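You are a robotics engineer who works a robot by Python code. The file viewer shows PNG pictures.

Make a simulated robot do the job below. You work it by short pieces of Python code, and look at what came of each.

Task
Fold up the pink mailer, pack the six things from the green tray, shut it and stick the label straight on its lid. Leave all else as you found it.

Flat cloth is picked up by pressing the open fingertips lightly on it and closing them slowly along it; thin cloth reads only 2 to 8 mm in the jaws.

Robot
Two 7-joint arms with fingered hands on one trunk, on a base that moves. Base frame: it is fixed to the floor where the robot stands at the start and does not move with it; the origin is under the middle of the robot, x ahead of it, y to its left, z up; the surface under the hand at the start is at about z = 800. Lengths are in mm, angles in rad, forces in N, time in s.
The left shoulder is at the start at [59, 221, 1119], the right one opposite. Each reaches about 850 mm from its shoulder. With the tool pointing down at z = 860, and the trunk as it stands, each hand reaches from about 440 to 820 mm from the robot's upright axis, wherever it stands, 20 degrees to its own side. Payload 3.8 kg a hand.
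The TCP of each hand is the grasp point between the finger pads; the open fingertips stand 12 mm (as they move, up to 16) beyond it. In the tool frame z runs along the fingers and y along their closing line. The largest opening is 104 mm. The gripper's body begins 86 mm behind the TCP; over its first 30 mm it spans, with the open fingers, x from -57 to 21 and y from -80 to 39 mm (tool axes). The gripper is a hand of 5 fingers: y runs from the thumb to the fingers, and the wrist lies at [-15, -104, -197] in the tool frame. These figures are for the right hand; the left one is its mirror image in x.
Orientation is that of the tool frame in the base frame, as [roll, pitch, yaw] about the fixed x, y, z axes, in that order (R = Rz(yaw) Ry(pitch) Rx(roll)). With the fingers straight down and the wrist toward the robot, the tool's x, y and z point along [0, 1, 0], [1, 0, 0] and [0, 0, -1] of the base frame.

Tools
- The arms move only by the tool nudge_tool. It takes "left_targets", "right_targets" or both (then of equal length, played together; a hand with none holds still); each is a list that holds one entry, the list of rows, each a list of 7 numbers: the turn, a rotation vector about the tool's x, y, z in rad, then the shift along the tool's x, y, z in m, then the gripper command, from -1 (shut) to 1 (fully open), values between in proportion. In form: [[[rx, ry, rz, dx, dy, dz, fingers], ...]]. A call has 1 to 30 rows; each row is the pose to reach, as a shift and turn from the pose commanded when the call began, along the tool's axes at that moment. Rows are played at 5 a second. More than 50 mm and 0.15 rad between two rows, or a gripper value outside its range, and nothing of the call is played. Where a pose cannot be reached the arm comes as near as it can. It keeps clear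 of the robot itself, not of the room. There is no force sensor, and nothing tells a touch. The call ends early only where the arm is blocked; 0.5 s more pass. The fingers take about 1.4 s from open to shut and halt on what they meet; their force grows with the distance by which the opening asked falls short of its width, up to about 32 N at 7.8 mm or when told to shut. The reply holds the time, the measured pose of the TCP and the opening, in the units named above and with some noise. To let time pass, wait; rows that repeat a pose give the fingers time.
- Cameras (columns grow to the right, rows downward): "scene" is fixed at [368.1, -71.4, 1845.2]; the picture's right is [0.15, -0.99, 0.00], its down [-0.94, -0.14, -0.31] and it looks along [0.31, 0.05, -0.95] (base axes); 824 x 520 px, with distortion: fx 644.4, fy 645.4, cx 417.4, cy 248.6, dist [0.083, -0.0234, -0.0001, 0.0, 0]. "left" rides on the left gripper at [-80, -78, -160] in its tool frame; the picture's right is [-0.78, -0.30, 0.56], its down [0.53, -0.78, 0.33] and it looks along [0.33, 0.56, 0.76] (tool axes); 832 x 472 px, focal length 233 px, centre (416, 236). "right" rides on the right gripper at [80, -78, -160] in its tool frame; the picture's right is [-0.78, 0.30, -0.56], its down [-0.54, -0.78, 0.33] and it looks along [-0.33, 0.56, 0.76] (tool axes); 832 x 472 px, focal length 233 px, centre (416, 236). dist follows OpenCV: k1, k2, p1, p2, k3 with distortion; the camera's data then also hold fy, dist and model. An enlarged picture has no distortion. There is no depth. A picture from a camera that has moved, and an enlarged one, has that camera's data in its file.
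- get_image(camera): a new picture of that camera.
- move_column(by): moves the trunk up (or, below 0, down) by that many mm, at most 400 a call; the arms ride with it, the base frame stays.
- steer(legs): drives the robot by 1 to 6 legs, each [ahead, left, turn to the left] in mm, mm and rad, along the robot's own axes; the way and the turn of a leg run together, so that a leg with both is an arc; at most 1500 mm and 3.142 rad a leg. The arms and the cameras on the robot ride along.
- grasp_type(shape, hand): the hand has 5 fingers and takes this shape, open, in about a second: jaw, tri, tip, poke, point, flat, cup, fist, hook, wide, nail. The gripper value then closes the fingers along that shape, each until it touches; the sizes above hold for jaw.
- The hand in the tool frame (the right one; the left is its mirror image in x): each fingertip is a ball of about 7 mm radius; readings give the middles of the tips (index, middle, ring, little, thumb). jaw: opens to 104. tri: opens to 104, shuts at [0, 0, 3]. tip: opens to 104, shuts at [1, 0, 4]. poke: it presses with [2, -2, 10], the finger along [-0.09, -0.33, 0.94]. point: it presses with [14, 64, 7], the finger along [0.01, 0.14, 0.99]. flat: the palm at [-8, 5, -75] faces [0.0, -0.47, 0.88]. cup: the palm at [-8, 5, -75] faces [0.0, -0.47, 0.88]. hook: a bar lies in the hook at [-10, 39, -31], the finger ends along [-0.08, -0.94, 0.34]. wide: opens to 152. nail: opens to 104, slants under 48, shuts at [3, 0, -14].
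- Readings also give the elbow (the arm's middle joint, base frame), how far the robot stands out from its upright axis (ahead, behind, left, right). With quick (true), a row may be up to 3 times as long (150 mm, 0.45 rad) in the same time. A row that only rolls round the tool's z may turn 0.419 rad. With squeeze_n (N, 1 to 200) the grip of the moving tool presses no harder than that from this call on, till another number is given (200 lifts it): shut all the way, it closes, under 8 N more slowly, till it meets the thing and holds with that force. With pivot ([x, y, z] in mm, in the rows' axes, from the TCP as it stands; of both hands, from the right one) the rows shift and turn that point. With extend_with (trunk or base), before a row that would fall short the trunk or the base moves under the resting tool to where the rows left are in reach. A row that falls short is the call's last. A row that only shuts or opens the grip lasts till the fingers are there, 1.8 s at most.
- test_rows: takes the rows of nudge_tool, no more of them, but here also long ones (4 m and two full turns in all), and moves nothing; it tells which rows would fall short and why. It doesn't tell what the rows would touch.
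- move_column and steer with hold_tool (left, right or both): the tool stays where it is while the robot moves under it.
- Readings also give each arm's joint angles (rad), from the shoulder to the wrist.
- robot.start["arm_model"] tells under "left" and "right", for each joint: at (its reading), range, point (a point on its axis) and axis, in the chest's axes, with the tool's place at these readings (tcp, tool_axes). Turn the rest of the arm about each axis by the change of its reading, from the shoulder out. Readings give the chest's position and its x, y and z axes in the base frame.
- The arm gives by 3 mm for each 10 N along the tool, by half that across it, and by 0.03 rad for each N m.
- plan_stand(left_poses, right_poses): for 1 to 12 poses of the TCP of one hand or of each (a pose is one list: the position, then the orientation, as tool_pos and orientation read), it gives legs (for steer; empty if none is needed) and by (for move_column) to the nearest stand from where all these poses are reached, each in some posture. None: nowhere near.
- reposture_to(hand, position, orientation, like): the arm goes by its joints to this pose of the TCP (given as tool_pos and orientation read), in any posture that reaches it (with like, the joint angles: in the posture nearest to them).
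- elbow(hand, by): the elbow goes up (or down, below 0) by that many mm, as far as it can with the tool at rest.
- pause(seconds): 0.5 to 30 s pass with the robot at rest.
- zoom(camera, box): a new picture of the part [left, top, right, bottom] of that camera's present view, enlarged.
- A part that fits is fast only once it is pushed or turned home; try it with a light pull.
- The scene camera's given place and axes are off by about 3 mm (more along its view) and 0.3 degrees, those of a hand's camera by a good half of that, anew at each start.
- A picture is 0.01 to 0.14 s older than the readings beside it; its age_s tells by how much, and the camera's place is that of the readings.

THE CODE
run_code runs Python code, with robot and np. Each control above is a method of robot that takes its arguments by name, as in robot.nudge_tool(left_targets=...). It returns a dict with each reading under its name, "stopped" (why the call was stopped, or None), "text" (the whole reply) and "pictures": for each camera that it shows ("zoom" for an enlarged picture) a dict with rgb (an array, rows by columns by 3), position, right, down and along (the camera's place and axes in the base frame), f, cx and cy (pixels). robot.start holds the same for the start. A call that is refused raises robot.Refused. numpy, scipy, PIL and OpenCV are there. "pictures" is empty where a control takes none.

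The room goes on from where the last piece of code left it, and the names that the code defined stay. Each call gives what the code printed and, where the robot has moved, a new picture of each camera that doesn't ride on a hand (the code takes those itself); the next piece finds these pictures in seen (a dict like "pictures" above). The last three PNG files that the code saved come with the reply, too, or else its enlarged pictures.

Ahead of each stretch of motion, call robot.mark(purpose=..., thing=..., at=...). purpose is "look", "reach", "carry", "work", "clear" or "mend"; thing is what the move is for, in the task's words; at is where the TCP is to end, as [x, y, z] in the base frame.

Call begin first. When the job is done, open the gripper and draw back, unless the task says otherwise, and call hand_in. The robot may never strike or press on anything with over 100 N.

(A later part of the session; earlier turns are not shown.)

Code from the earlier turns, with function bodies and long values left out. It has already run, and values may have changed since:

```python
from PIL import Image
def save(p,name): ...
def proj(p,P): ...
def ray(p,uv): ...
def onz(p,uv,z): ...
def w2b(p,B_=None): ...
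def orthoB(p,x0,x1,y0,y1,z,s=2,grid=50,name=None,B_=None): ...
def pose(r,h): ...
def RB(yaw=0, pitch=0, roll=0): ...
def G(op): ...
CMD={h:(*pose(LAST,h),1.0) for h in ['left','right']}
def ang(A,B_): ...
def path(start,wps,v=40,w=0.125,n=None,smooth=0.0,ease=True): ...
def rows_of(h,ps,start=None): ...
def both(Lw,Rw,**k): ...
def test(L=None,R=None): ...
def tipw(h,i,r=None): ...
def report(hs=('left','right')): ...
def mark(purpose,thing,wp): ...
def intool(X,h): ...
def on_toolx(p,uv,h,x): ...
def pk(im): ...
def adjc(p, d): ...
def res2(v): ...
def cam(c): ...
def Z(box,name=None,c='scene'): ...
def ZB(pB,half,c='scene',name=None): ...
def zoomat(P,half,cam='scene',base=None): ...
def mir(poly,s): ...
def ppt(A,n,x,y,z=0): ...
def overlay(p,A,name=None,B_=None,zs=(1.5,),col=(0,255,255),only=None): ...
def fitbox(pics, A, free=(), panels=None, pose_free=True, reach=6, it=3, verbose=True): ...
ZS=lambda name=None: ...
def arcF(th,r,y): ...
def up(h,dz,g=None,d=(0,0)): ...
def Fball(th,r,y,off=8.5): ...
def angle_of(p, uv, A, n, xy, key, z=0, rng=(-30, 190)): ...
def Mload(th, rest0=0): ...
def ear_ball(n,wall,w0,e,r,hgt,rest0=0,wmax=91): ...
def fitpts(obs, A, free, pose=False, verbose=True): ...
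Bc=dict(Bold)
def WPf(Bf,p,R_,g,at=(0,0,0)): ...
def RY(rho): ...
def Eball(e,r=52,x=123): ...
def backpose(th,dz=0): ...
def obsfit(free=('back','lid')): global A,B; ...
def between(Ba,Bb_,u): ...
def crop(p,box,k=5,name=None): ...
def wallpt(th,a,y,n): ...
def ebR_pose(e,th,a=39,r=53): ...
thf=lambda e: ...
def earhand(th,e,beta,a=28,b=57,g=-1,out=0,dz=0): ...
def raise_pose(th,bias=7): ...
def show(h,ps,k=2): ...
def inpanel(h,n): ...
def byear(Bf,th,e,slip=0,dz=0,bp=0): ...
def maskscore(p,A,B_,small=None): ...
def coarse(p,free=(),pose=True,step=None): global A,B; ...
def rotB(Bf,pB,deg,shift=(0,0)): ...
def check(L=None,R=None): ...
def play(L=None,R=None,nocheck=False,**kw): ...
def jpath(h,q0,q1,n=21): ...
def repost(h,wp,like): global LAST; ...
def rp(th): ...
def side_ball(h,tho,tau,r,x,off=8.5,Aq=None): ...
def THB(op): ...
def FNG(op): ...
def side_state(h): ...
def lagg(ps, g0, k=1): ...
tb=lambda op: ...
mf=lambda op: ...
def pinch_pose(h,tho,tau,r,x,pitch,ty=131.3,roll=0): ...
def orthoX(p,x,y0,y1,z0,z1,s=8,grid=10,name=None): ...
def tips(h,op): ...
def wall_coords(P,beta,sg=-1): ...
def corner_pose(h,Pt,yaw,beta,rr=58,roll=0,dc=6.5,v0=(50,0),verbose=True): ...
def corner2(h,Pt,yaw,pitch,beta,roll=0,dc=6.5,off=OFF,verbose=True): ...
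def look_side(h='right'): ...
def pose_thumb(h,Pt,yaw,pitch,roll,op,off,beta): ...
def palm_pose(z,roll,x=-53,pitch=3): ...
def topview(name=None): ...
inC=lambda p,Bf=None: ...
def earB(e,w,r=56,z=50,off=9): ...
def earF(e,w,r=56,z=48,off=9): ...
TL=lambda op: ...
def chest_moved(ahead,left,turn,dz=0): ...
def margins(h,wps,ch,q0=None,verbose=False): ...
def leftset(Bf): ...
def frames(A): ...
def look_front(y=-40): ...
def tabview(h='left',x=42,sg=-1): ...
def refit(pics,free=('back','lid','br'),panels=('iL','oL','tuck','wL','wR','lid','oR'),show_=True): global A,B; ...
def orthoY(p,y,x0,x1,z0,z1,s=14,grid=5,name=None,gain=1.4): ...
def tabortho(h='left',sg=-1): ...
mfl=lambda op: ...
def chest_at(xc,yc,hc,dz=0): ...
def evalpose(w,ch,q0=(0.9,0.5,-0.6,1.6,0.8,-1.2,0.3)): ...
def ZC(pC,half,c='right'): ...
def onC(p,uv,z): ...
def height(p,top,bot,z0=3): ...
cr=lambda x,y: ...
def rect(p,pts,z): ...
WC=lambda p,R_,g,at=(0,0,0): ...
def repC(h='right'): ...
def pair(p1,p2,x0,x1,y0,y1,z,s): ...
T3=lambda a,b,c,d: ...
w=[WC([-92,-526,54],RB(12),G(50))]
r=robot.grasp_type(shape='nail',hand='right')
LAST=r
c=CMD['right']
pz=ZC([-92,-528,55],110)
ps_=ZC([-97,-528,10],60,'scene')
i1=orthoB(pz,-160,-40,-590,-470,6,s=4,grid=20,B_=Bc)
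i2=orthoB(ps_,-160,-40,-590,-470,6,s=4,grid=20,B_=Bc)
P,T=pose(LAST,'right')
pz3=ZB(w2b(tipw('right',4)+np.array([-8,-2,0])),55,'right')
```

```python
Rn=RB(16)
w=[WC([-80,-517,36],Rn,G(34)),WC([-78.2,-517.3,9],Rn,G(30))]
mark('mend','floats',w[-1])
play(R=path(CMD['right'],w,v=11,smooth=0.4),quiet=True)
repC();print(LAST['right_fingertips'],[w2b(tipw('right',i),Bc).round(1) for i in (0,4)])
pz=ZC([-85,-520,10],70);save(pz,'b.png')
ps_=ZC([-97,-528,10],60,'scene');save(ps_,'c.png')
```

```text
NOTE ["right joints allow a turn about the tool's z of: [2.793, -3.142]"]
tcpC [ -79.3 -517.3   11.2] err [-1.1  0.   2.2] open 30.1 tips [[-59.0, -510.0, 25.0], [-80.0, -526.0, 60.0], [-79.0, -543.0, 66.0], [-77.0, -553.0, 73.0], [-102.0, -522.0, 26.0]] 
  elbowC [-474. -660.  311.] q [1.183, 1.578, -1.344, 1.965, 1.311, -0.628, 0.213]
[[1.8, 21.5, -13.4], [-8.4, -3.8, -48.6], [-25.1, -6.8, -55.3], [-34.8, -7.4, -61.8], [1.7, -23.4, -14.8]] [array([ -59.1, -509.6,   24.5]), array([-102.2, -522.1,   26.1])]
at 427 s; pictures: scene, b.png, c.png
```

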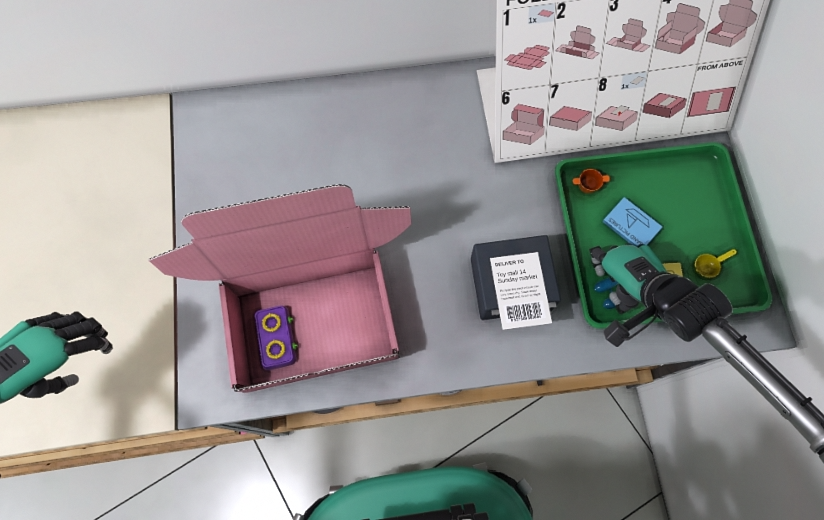

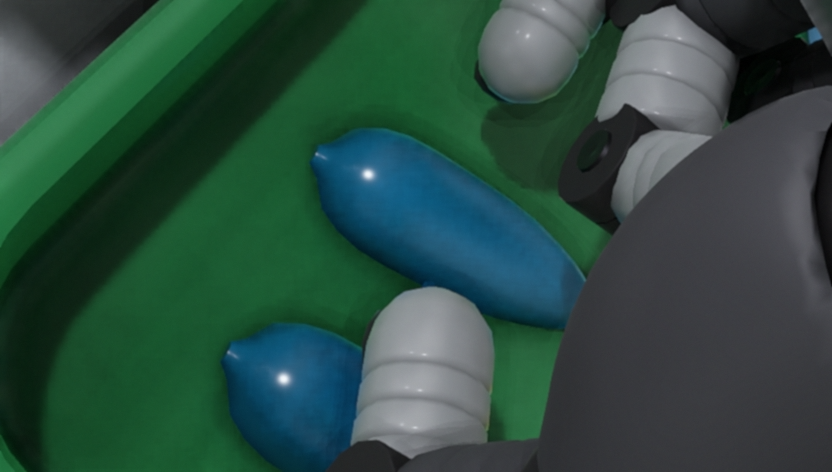

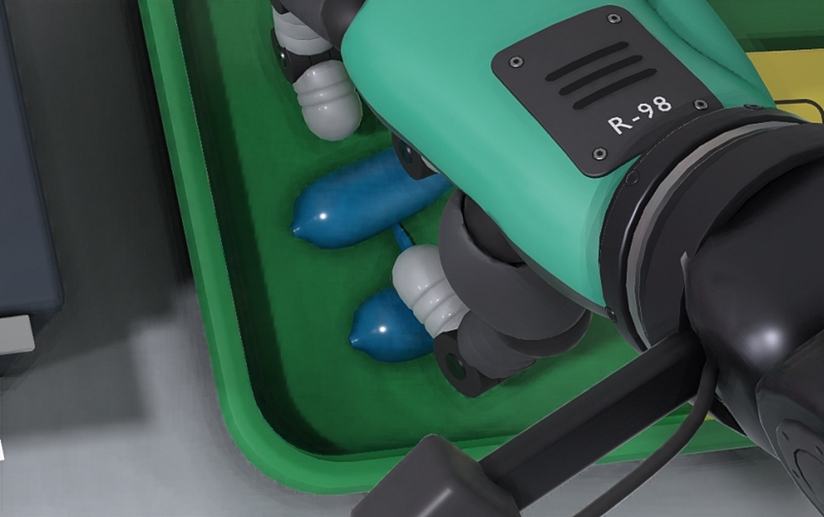

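```python
w=[WC([-73.6,-516,3],Rn,G(26)),WC([-73.6,-516,-5],Rn,G(26))]
play(R=path(CMD['right'],w,v=5,smooth=0.3),quiet=True)
repC();print(LAST['right_fingertips'],[w2b(tipw('right',i),Bc).round(1) for i in (0,4)])
pz=ZC([-85,-520,10],70);save(pz,'b.png')
ps_=ZC([-97,-528,10],60,'scene');save(ps_,'c.png')
```

```text
NOTE ["right joints allow a turn about the tool's z of: [2.793, -2.967]"]
tcpC [ -72.9 -516.3    1.9] err [ 0.7 -0.3  6.9] open 24.9 tips [[-54.0, -509.0, 15.0], [-73.0, -526.0, 49.0], [-73.0, -543.0, 57.0], [-69.0, -554.0, 63.0], [-93.0, -520.0, 17.0]] 
  elbowC [-467. -656.  302.] q [1.171, 1.543, -1.347, 1.934, 1.288, -0.616, 0.223]
[[1.7, 19.9, -13.4], [-9.3, -3.1, -47.0], [-25.3, -7.6, -55.5], [-36.9, -7.2, -61.5], [1.7, -20.4, -15.5]] [array([ -54.3, -509.1,   15.2]), array([ -93. , -520.3,   17.5])]
at 428 s; pictures: scene, b.png, c.png
```

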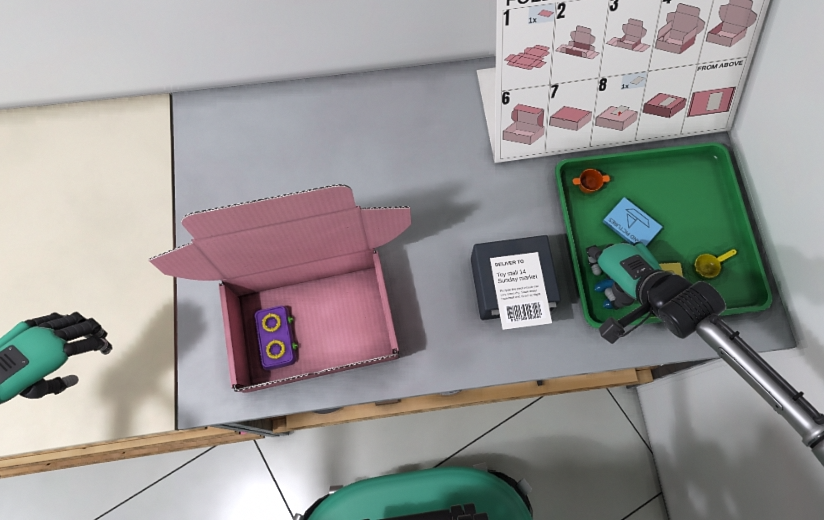

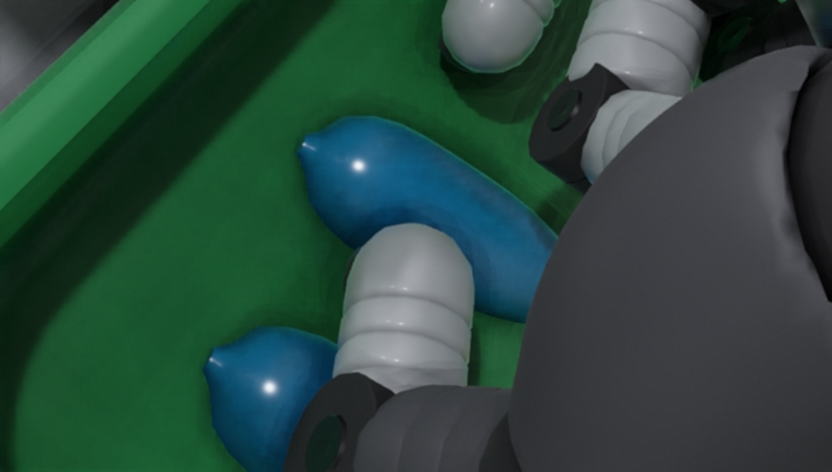

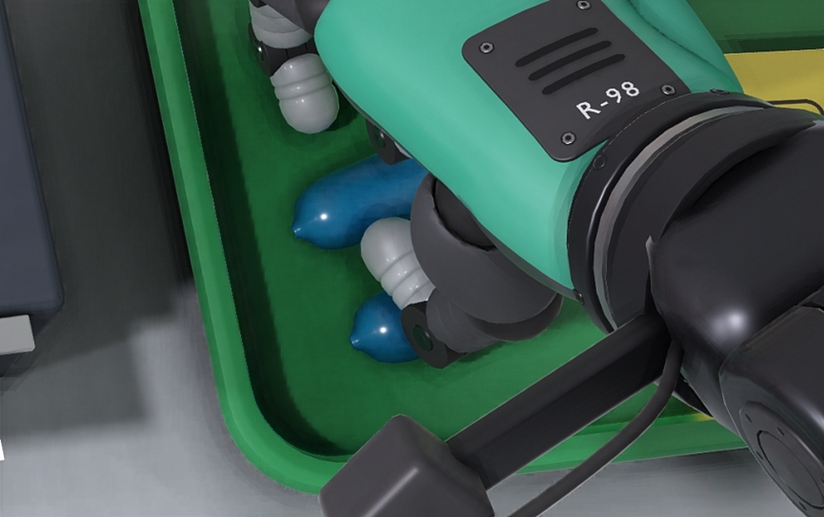

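```python
w=WC([-75,-516.4,-3.2],Rn,-1)
play(R=[w,w],quiet=True,squeeze_n=5)
repC();print(LAST['right_fingertips'],[w2b(tipw('right',i),Bc).round(1) for i in (0,4)])
pz=ZC([-85,-520,10],70);save(pz,'b.png')
ps_=ZC([-97,-528,10],60,'scene');save(ps_,'c.png')
```

```text
NOTE ["right joints allow a turn about the tool's z of: [2.793, -2.967]"]
tcpC [ -75.8 -518.1    1.3] err [-0.8 -1.7  4.5] open 10.5 tips [[-67.0, -512.0, 14.0], [-76.0, -528.0, 48.0], [-76.0, -544.0, 57.0], [-73.0, -555.0, 63.0], [-91.0, -520.0, 16.0]] 
  elbowC [-466. -659.  308.] q [1.168, 1.55, -1.349, 1.943, 1.276, -0.613, 0.232]
[[3.0, 9.9, -12.9], [-9.3, -3.1, -47.0], [-25.3, -7.6, -55.5], [-36.9, -7.2, -61.5], [1.7, -14.8, -14.8]] [array([ -67.2, -512.4,   14.2]), array([ -90.5, -520.5,   16.1])]
at 429 s; pictures: scene, b.png, c.png
```

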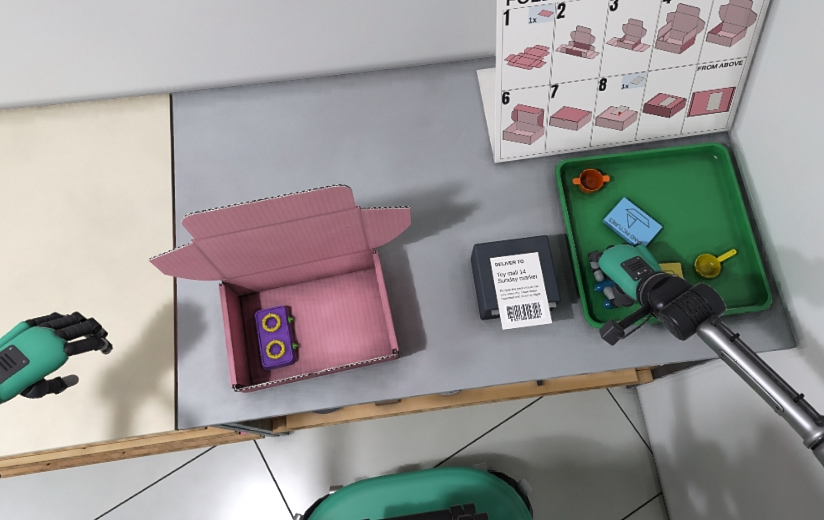

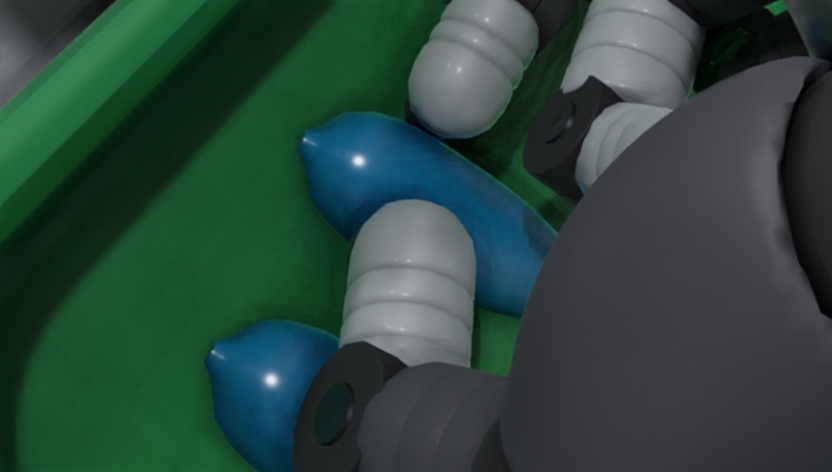

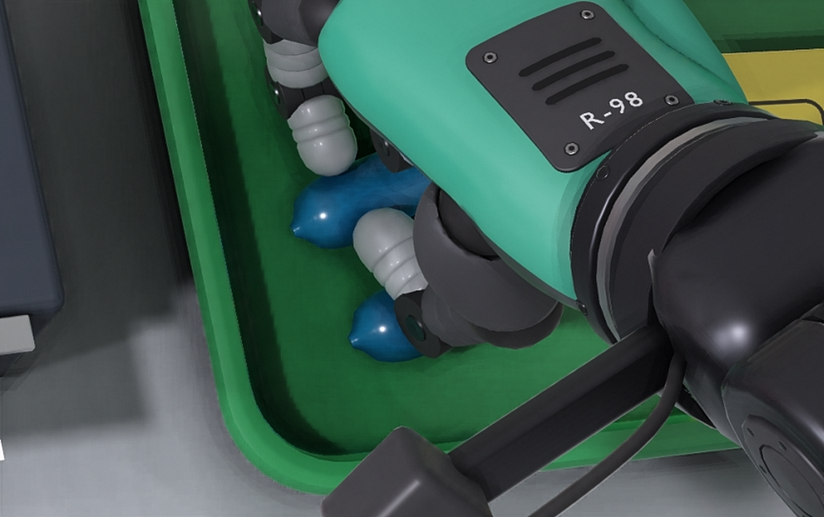

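```python
w=up('right',40)
mark('carry','floats',w)
play(R=path(CMD['right'],[w],n=6),quiet=True)
repC();print(LAST['right_fingertips'],[w2b(tipw('right',i),Bc).round(1) for i in (0,4)])
pz=ZC([-85,-520,45],90);save(pz,'b.png')
ps_=ZC([-97,-528,30],60,'scene');save(ps_,'c.png')
```

```text
NOTE ["right joints allow a turn about the tool's z of: [2.618, -2.967]"]
tcpC [ -74.4 -516.8   38.6] err [ 0.6 -0.4  1.8] open 0.1 tips [[-73.0, -511.0, 53.0], [-76.0, -526.0, 89.0], [-74.0, -543.0, 96.0], [-73.0, -554.0, 104.0], [-83.0, -516.0, 54.0]] 
  elbowC [-476. -661.  315.] q [1.206, 1.593, -1.288, 1.986, 1.349, -0.693, 0.201]
[[5.3, 2.6, -14.4], [-8.6, -4.0, -50.2], [-25.4, -6.9, -57.4], [-36.1, -8.2, -65.0], [2.8, -7.7, -15.6]] [array([ -73.4, -511. ,   53. ]), array([ -82.6, -516.2,   54.2])]
at 431 s; pictures: scene, b.png, c.png
```

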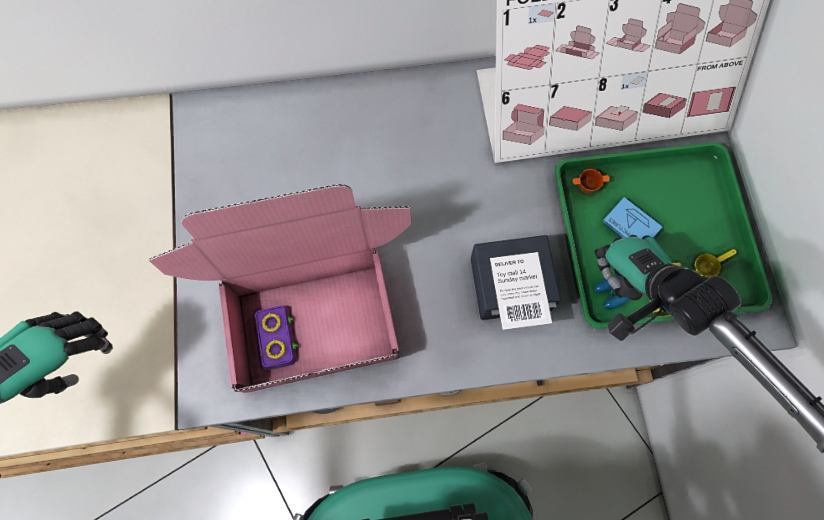

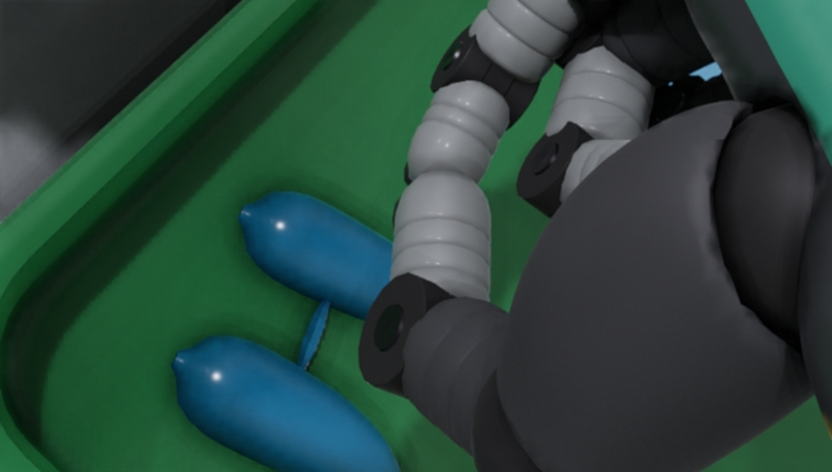

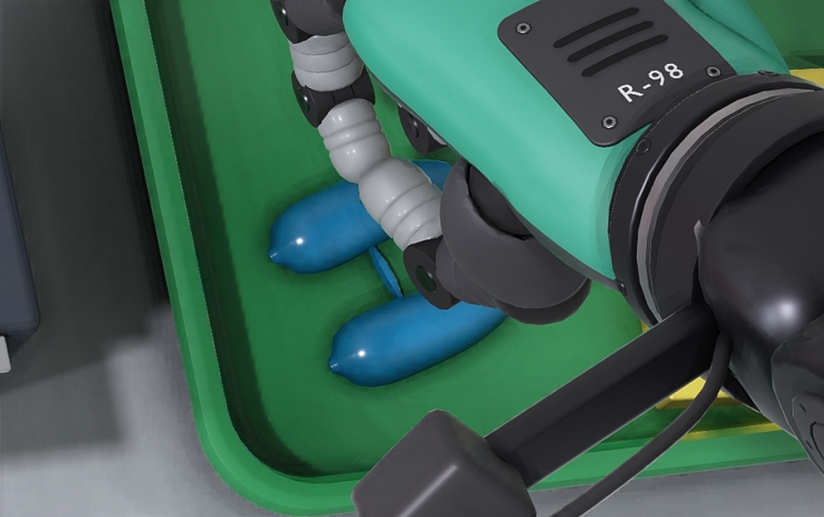

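```python
ps_=ZC([-97,-528,10],60,'scene');save(ps_,'c.png')
i2=orthoB(ps_,-130,-50,-570,-490,6,s=8,grid=10,B_=Bc)
pz=ZC([-90,-525,6],60)
i1=orthoB(pz,-130,-50,-570,-490,6,s=8,grid=10,B_=Bc)
Image.fromarray(np.hstack([i1,i2])).save('a.png')
pn=ZB(w2b((tipw('right',0)+tipw('right',4))/2),30,'right');save(pn,'b.png')
print([proj(pn,tipw('right',i)).round(0) for i in (0,4)],pn['f'])
```

```text
[array([420., 150.]), array([412., 325.])] 3226.7
at 431 s; pictures: c.png, a.png, b.png
```

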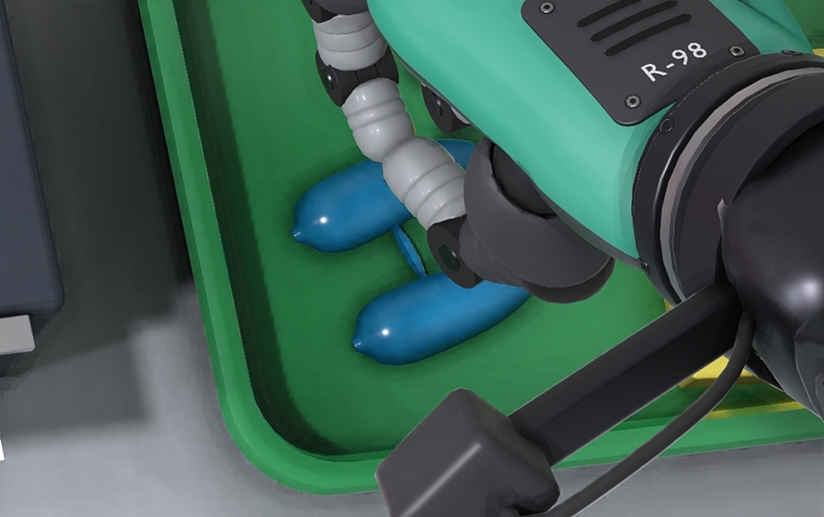

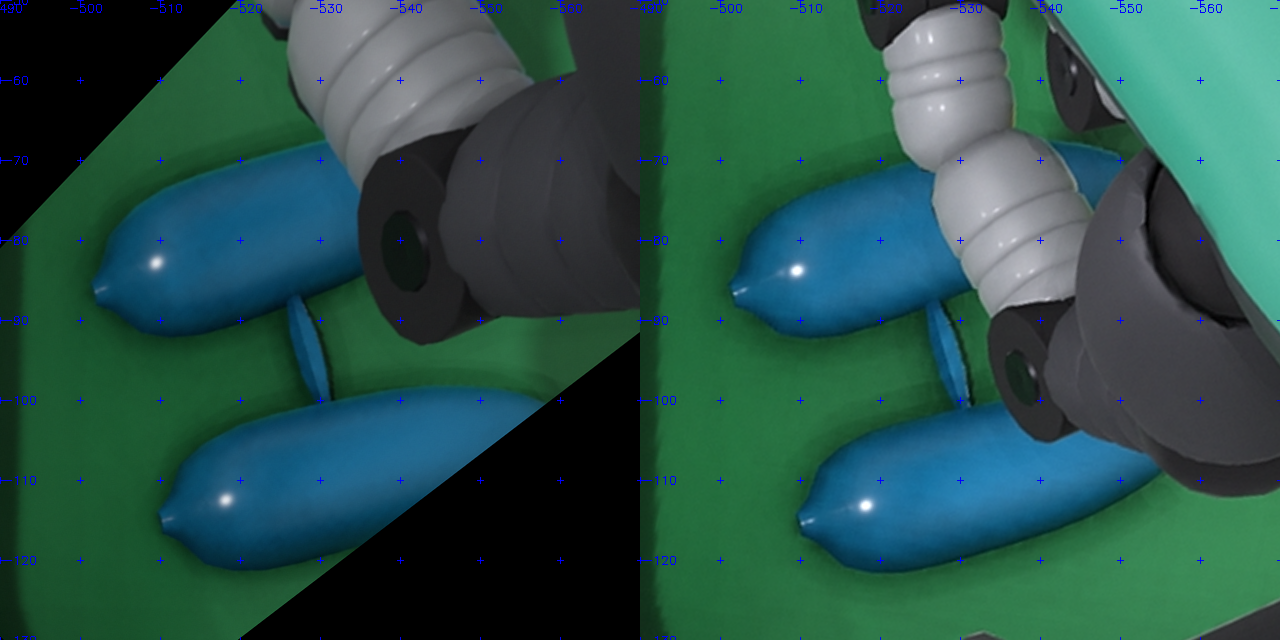

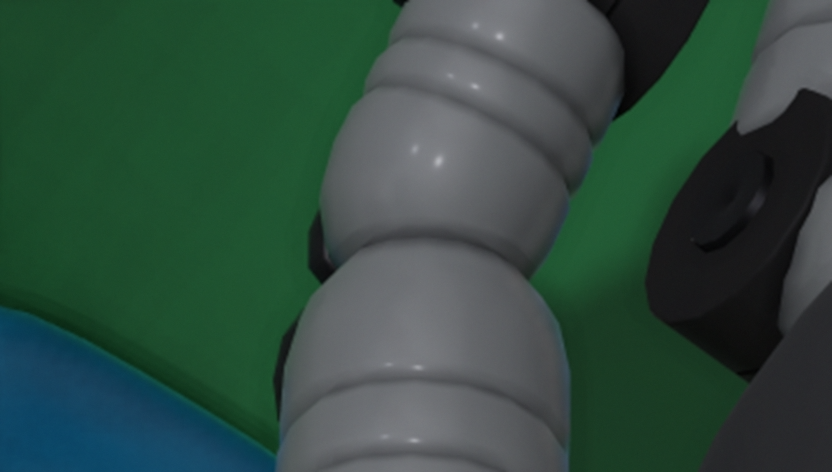

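```python
P,T=pose(LAST,'right')
o=(pn['position']-P)@T
for nm,uv,ball in [('idx tip',(324,282),0),('idx side',(309,262),0),('idx back',(318,212),0),('thumb tip',(300,312),4),('thumb side',(276,372),4),('thumb back',(280,425),4)]:
    d=ray(pn,np.array(uv,float))@T;b=np.array(LAST['right_fingertips'][ball])
    print(nm,[ (o+d*((b[0]+dx)-o[0])/d[0]-b).round(1).tolist() for dx in (3,4,5,6)])
Image.fromarray(np.clip((pn['rgb'].astype(float)/255)**0.5*255,0,255).astype(np.uint8)).save('b.png')
# side view from the left hand camera, if any
pl=cam('left');print(w2b(pl['position'],Bc),proj(pl,tipw('right',0)));save(pl,'c.png')
```

```text
idx tip [[3.0, -10.4, -0.3], [4.0, -11.5, -2.4], [5.0, -12.6, -4.5], [6.0, -13.6, -6.6]]
idx side [[3.0, -8.5, 2.4], [4.0, -9.6, 0.3], [5.0, -10.7, -1.9], [6.0, -11.8, -4.0]]
idx back [[3.0, -4.9, 3.6], [4.0, -6.0, 1.4], [5.0, -7.2, -0.7], [6.0, -8.3, -2.9]]
thumb tip [[3.0, 1.0, 7.8], [4.0, -0.1, 5.7], [5.0, -1.1, 3.5], [6.0, -2.2, 1.4]]
thumb side [[3.0, -2.8, 8.0], [4.0, -3.8, 5.9], [5.0, -4.8, 3.8], [6.0, -5.8, 1.6]]
thumb back [[3.0, -6.8, 5.2], [4.0, -7.7, 3.1], [5.0, -8.6, 1.0], [6.0, -9.6, -1.1]]
[-250.1  277.1  297.6] [558.2 -36.8]
at 431 s; pictures: b.png, c.png
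```

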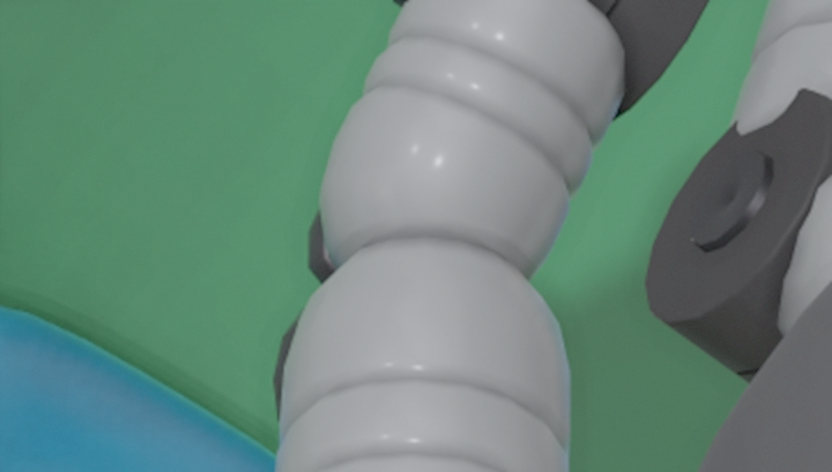

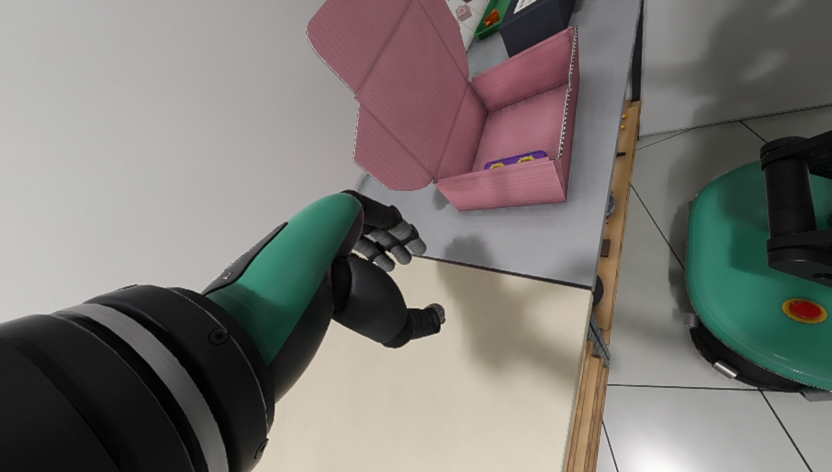

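```python
Rp=RB(5,3);TH=np.array([-0.3,-58.7,0.5])
w0=WC([-125,-531.5,36],Rp,1.0,at=TH)
mark('mend','floats',w0)
ps=path(CMD['right'],[(w0[0],w0[1],1.0)],n=7);ps+=[ps[-1]]
play(R=ps,quiet=True,squeeze_n=200)
repC();print(LAST['right_fingertips'],[w2b(tipw('right',i),Bc).round(1) for i in (0,4)])
pz=ZC([-100,-525,10],110);save(pz,'b.png')
```

```text
NOTE ["right joints allow a turn about the tool's z of: [2.618, -3.142]"]
tcpC [ -68.1 -527.3   41.5] err [-1.4 -1.2  1.9] open 88.8 tips [[-17.0, -522.0, 41.0], [-73.0, -536.0, 89.0], [-76.0, -554.0, 96.0], [-76.0, -564.0, 103.0], [-119.0, -531.0, 36.0]] 
  elbowC [-478. -659.  317.] q [1.192, 1.609, -1.29, 2.03, 1.11, -0.684, 0.553]
[[0.4, 50.8, 3.6], [-8.0, -3.5, -47.3], [-25.5, -7.2, -54.9], [-35.7, -7.7, -61.7], [1.0, -51.5, 2.9]] [array([ -17.4, -522.3,   40.6]), array([-119.2, -530.9,   35.9])]
at 433 s; pictures: scene, b.png
```

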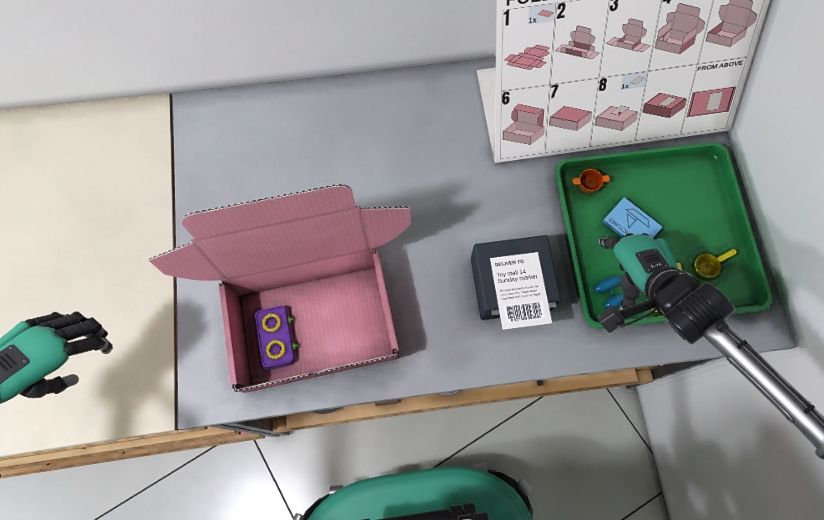

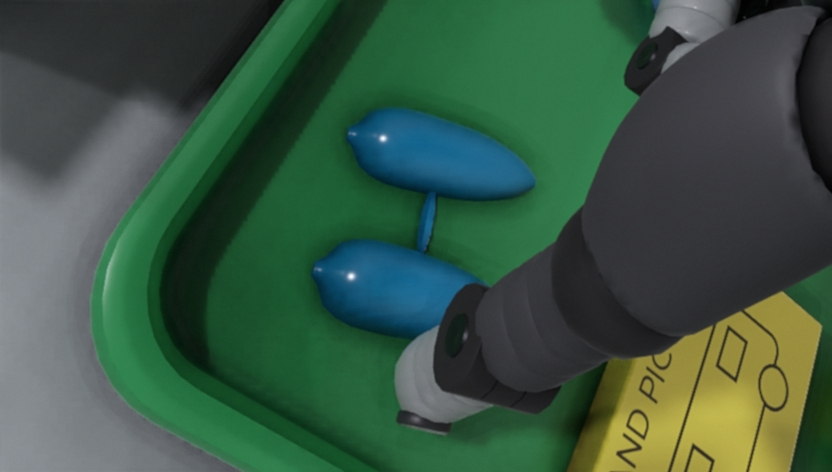

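```python
import re,json
def tipsnow(h='right'):
    t=robot.test_rows(**{h+'_targets':[[[0,0,0,0,0,0,CMD[h][2]]]]})['text']
    a=np.array(json.loads(re.search(r'\[\[.*\]\]',t).group(0)))
    return (a-CMD[h][0])@CMD[h][1],a
a,aw=tipsnow();print(a.round(1),[w2b(x,Bc).round(0) for x in aw])
pz=ZC([-110,-530,25],70);save(pz,'b.png')
print(proj(pz,aw[4]),proj(pz,tipw('right',4)))
```

```text
[[  0.   54.5   1.4]
 [ -7.8  -6.  -48.8]
 [-25.7  -9.3 -56. ]
 [-36.1  -9.7 -63. ]
 [ -0.6 -60.5  -0.6]] [array([ -12., -521.,   41.]), array([ -74., -535.,   88.]), array([ -77., -553.,   95.]), array([ -76., -563.,  102.]), array([-127., -532.,   37.])]
[416.7 371.1] [432.1 304.5]
at 436 s; pictures: scene, b.png
```

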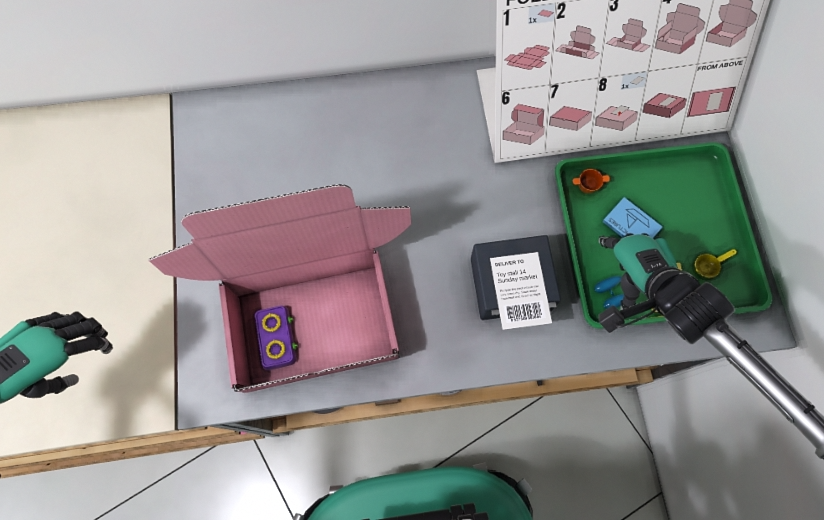

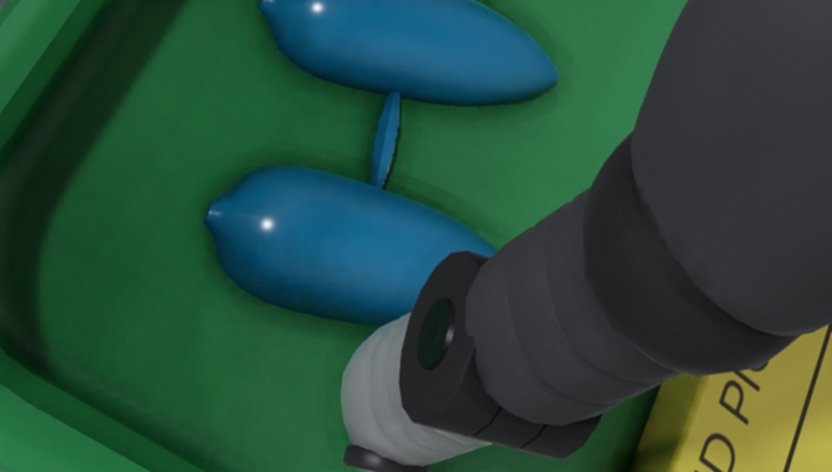

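```python
w=[WC([-125,-531.2,9],Rp,1.0,at=TH),WC([-95,-528.8,9],Rp,1.0,at=TH)]
mark('mend','floats',w[-1])
play(R=path(CMD['right'],w,v=7,smooth=0.25),quiet=True)
repC();print(LAST['right_fingertips'],[w2b(tipw('right',i),Bc).round(1) for i in (0,4)])
pz=ZC([-80,-525,6],70);save(pz,'b.png')
ps_=ZC([-80,-528,10],60,'scene');save(ps_,'c.png')
i2=orthoB(ps_,-130,-30,-580,-480,6,s=6,grid=10,B_=Bc)
i1=orthoB(pz,-130,-30,-580,-480,6,s=6,grid=10,B_=Bc)
Image.fromarray(np.hstack([i1,i2])).save('a.png')
```

```text
NOTE ["right joints allow a turn about the tool's z of: [2.618, -3.142]"]
tcpC [ -37.9 -523.9   14.1] err [-1.2 -0.5  1.5] open 94.6 tips [[19.0, -519.0, 14.0], [-43.0, -532.0, 61.0], [-45.0, -550.0, 69.0], [-45.0, -560.0, 75.0], [-97.0, -529.0, 9.0]] 
  elbowC [-450. -655.  296.] q [1.166, 1.48, -1.293, 1.899, 1.066, -0.67, 0.552]
[[-0.4, 57.3, 3.0], [-8.0, -3.5, -47.3], [-25.5, -7.2, -54.9], [-35.7, -7.7, -61.7], [-0.1, -60.0, 1.7]] [array([  19.3, -519.1,   13.9]), array([ -97.5, -529.5,    9.4])]
at 440 s; pictures: scene, b.png, c.png, a.png
```

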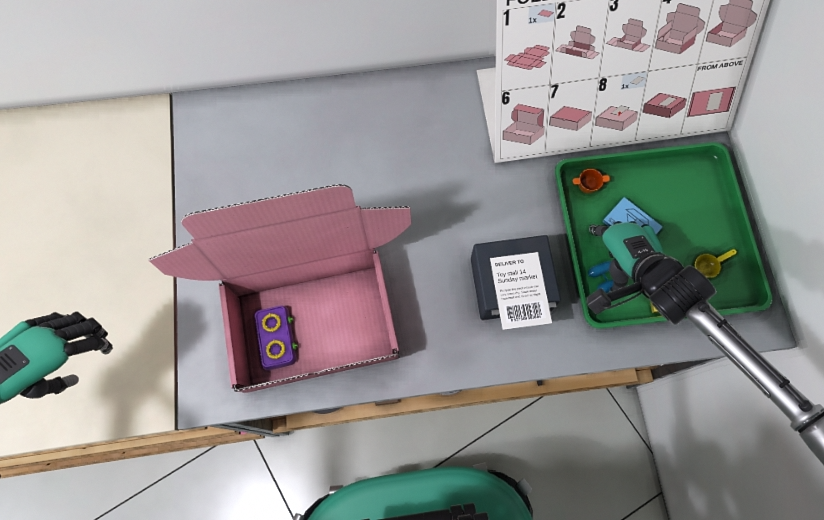

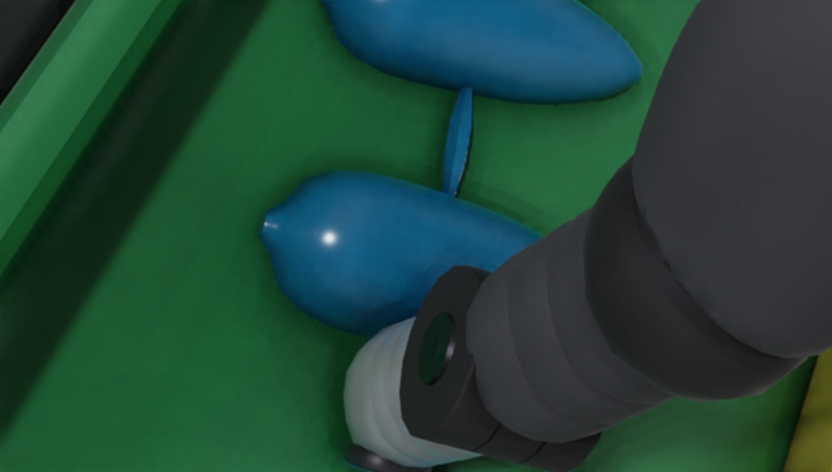

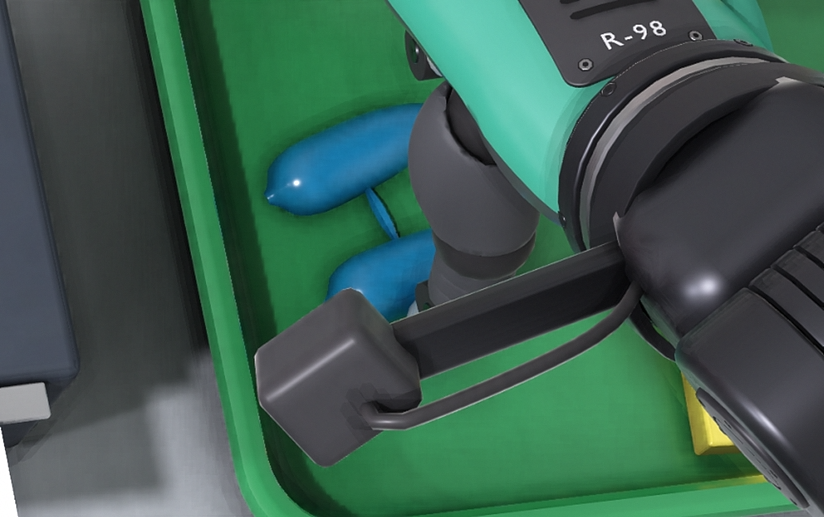

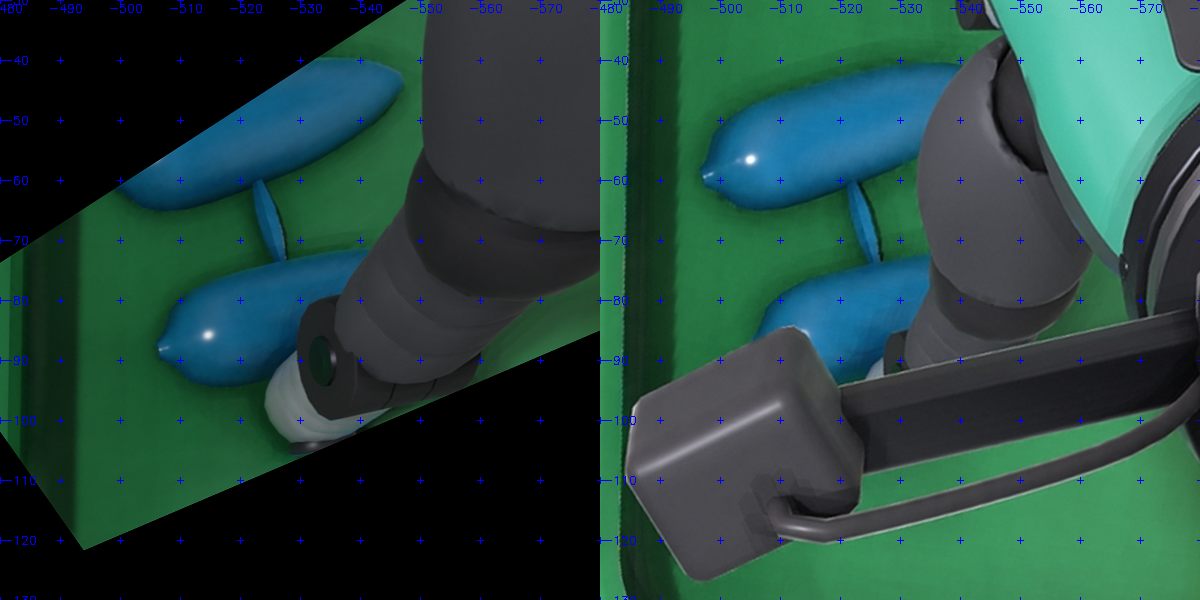

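```python
Rn=RB(17.5)
c=CMD['right']
w=[(c[0]+np.array([-2,0,14.]),c[1],1.0),WC([-65.8,-522.6,24],Rn,G(50))]
mark('mend','floats',w[-1])
ps=path(CMD['right'],w,v=12,smooth=0.3);ps+=[ps[-1]]*2
play(R=ps,quiet=True)
repC();print(LAST['right_fingertips'],[w2b(tipw('right',i),Bc).round(1) for i in (0,4)])
pz=ZC([-67,-523,20],100);save(pz,'b.png')
```

```text
NOTE ["right joints allow a turn about the tool's z of: [2.793, -2.967]"]
tcpC [ -67.3 -523.8   25. ] err [-1.5 -1.2  1. ] open 37.6 tips [[-43.0, -515.0, 37.0], [-69.0, -533.0, 71.0], [-67.0, -550.0, 80.0], [-66.0, -561.0, 87.0], [-92.0, -531.0, 38.0]] 
  elbowC [-467. -659.  311.] q [1.166, 1.559, -1.276, 1.923, 1.386, -0.663, 0.12]
[[0.9, 26.2, -11.7], [-8.8, -4.1, -46.3], [-25.5, -7.2, -54.9], [-36.2, -9.5, -61.8], [0.8, -25.8, -13.5]] [array([ -42.6, -515. ,   36.7]), array([ -92.2, -530.7,   38.5])]
at 443 s; pictures: scene, b.png
```

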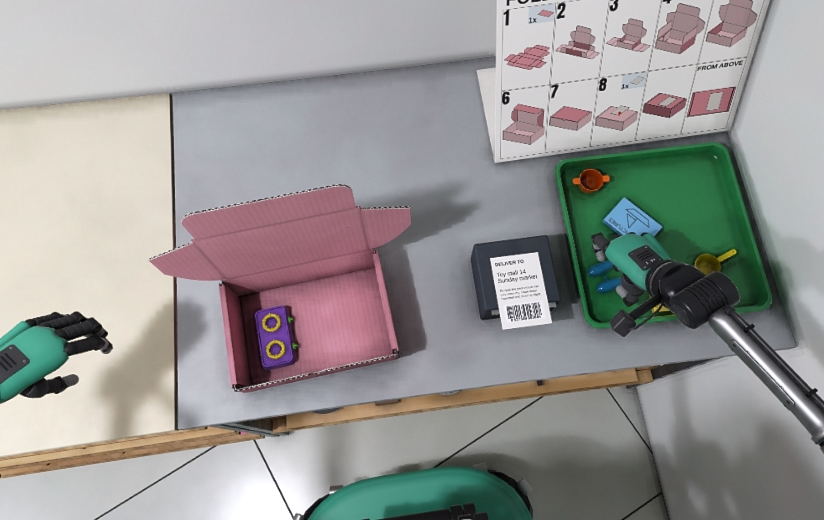

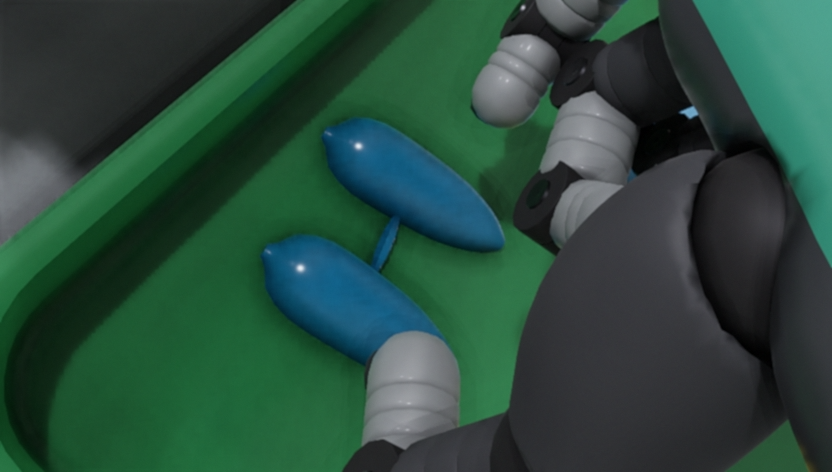

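```python
a,aw=tipsnow();print(a.round(1)[[0,4]],[w2b(x,Bc).round(1) for x in aw[[0,4]]])
pz=ZC([-67,-523,20],100);save(pz,'b.png')
print(proj(pz,aw[4]),proj(pz,aw[0]))
ps_=ZC([-67,-523,10],60,'scene');save(ps_,'c.png')
i2=orthoB(ps_,-120,-20,-575,-475,5,s=6,grid=10,B_=Bc)
i1=orthoB(pz,-120,-20,-575,-475,5,s=6,grid=10,B_=Bc)
Image.fromarray(np.hstack([i1,i2])).save('a.png')
```

```text
[[  0.9  29.4 -14. ]
 [  1.4 -32.7 -15. ]] [array([ -38. , -512.9,   38. ]), array([ -97.4, -531.1,   39. ])]
[410.3 370.2] [505.5  87.4]
at 443 s; pictures: scene, b.png, c.png, a.png
```

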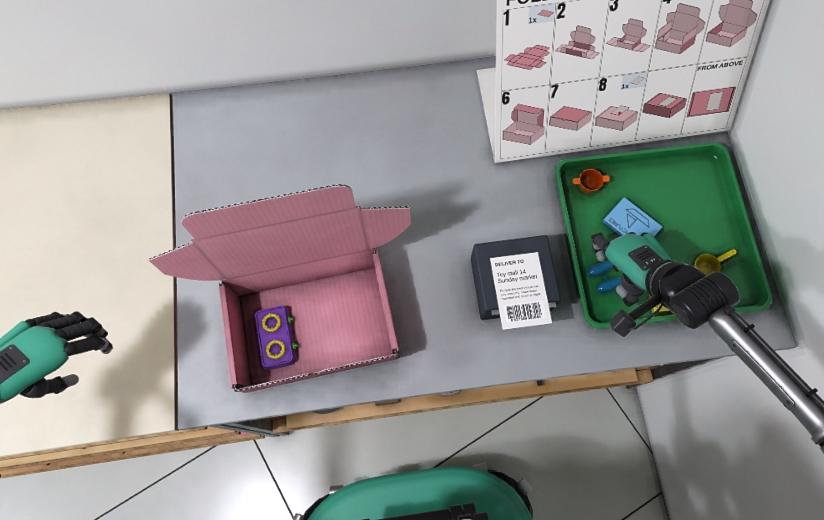

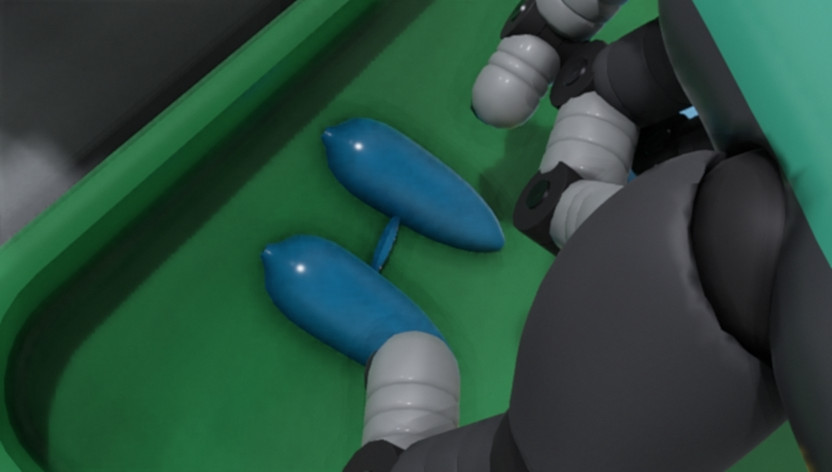

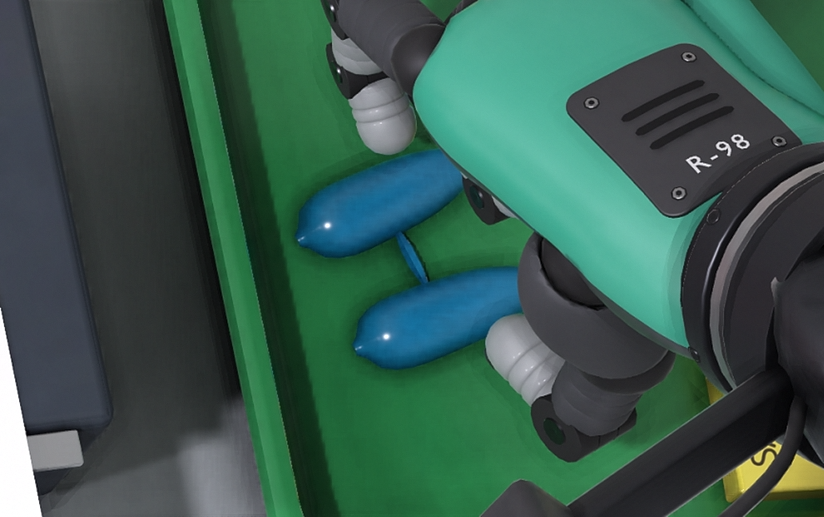

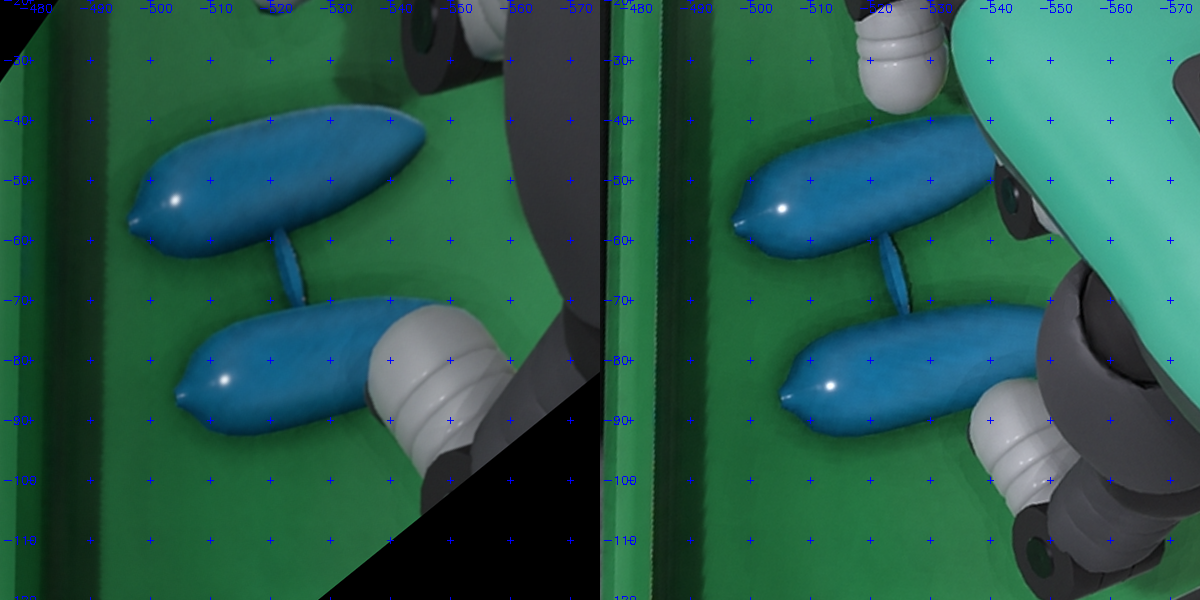

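```python
Rn=RB(17,1)
w=[WC([-63.7,-522.4,12],Rn,G(50)),WC([-63.9,-522.4,-3.6],Rn,G(50))]
mark('reach','floats',w[-1])
play(R=path(CMD['right'],w,v=8,smooth=0.3),quiet=True)
repC();print(LAST['right_fingertips'],[w2b(tipw('right',i),Bc).round(1) for i in (0,4)])
pz=ZC([-67,-523,8],100);save(pz,'b.png')
ps_=ZC([-67,-523,10],60,'scene');save(ps_,'c.png')
```

```text
NOTE ["right joints allow a turn about the tool's z of: [2.793, -2.967]"]
tcpC [ -65.3 -524.5   -1.5] err [-1.4 -2.1  2.1] open 50.0 tips [[-36.0, -515.0, 11.0], [-67.0, -534.0, 45.0], [-66.0, -551.0, 53.0], [-63.0, -562.0, 60.0], [-98.0, -532.0, 11.0]] 
  elbowC [-460. -658.  302.] q [1.124, 1.531, -1.302, 1.892, 1.339, -0.588, 0.148]
[[1.0, 30.9, -12.1], [-8.8, -4.1, -46.3], [-25.5, -7.2, -54.9], [-36.6, -7.6, -62.1], [2.0, -33.1, -12.9]] [array([ -36.2, -514.6,   11.1]), array([ -97.7, -532.4,   10.9])]
at 444 s; pictures: scene, b.png, c.png
```

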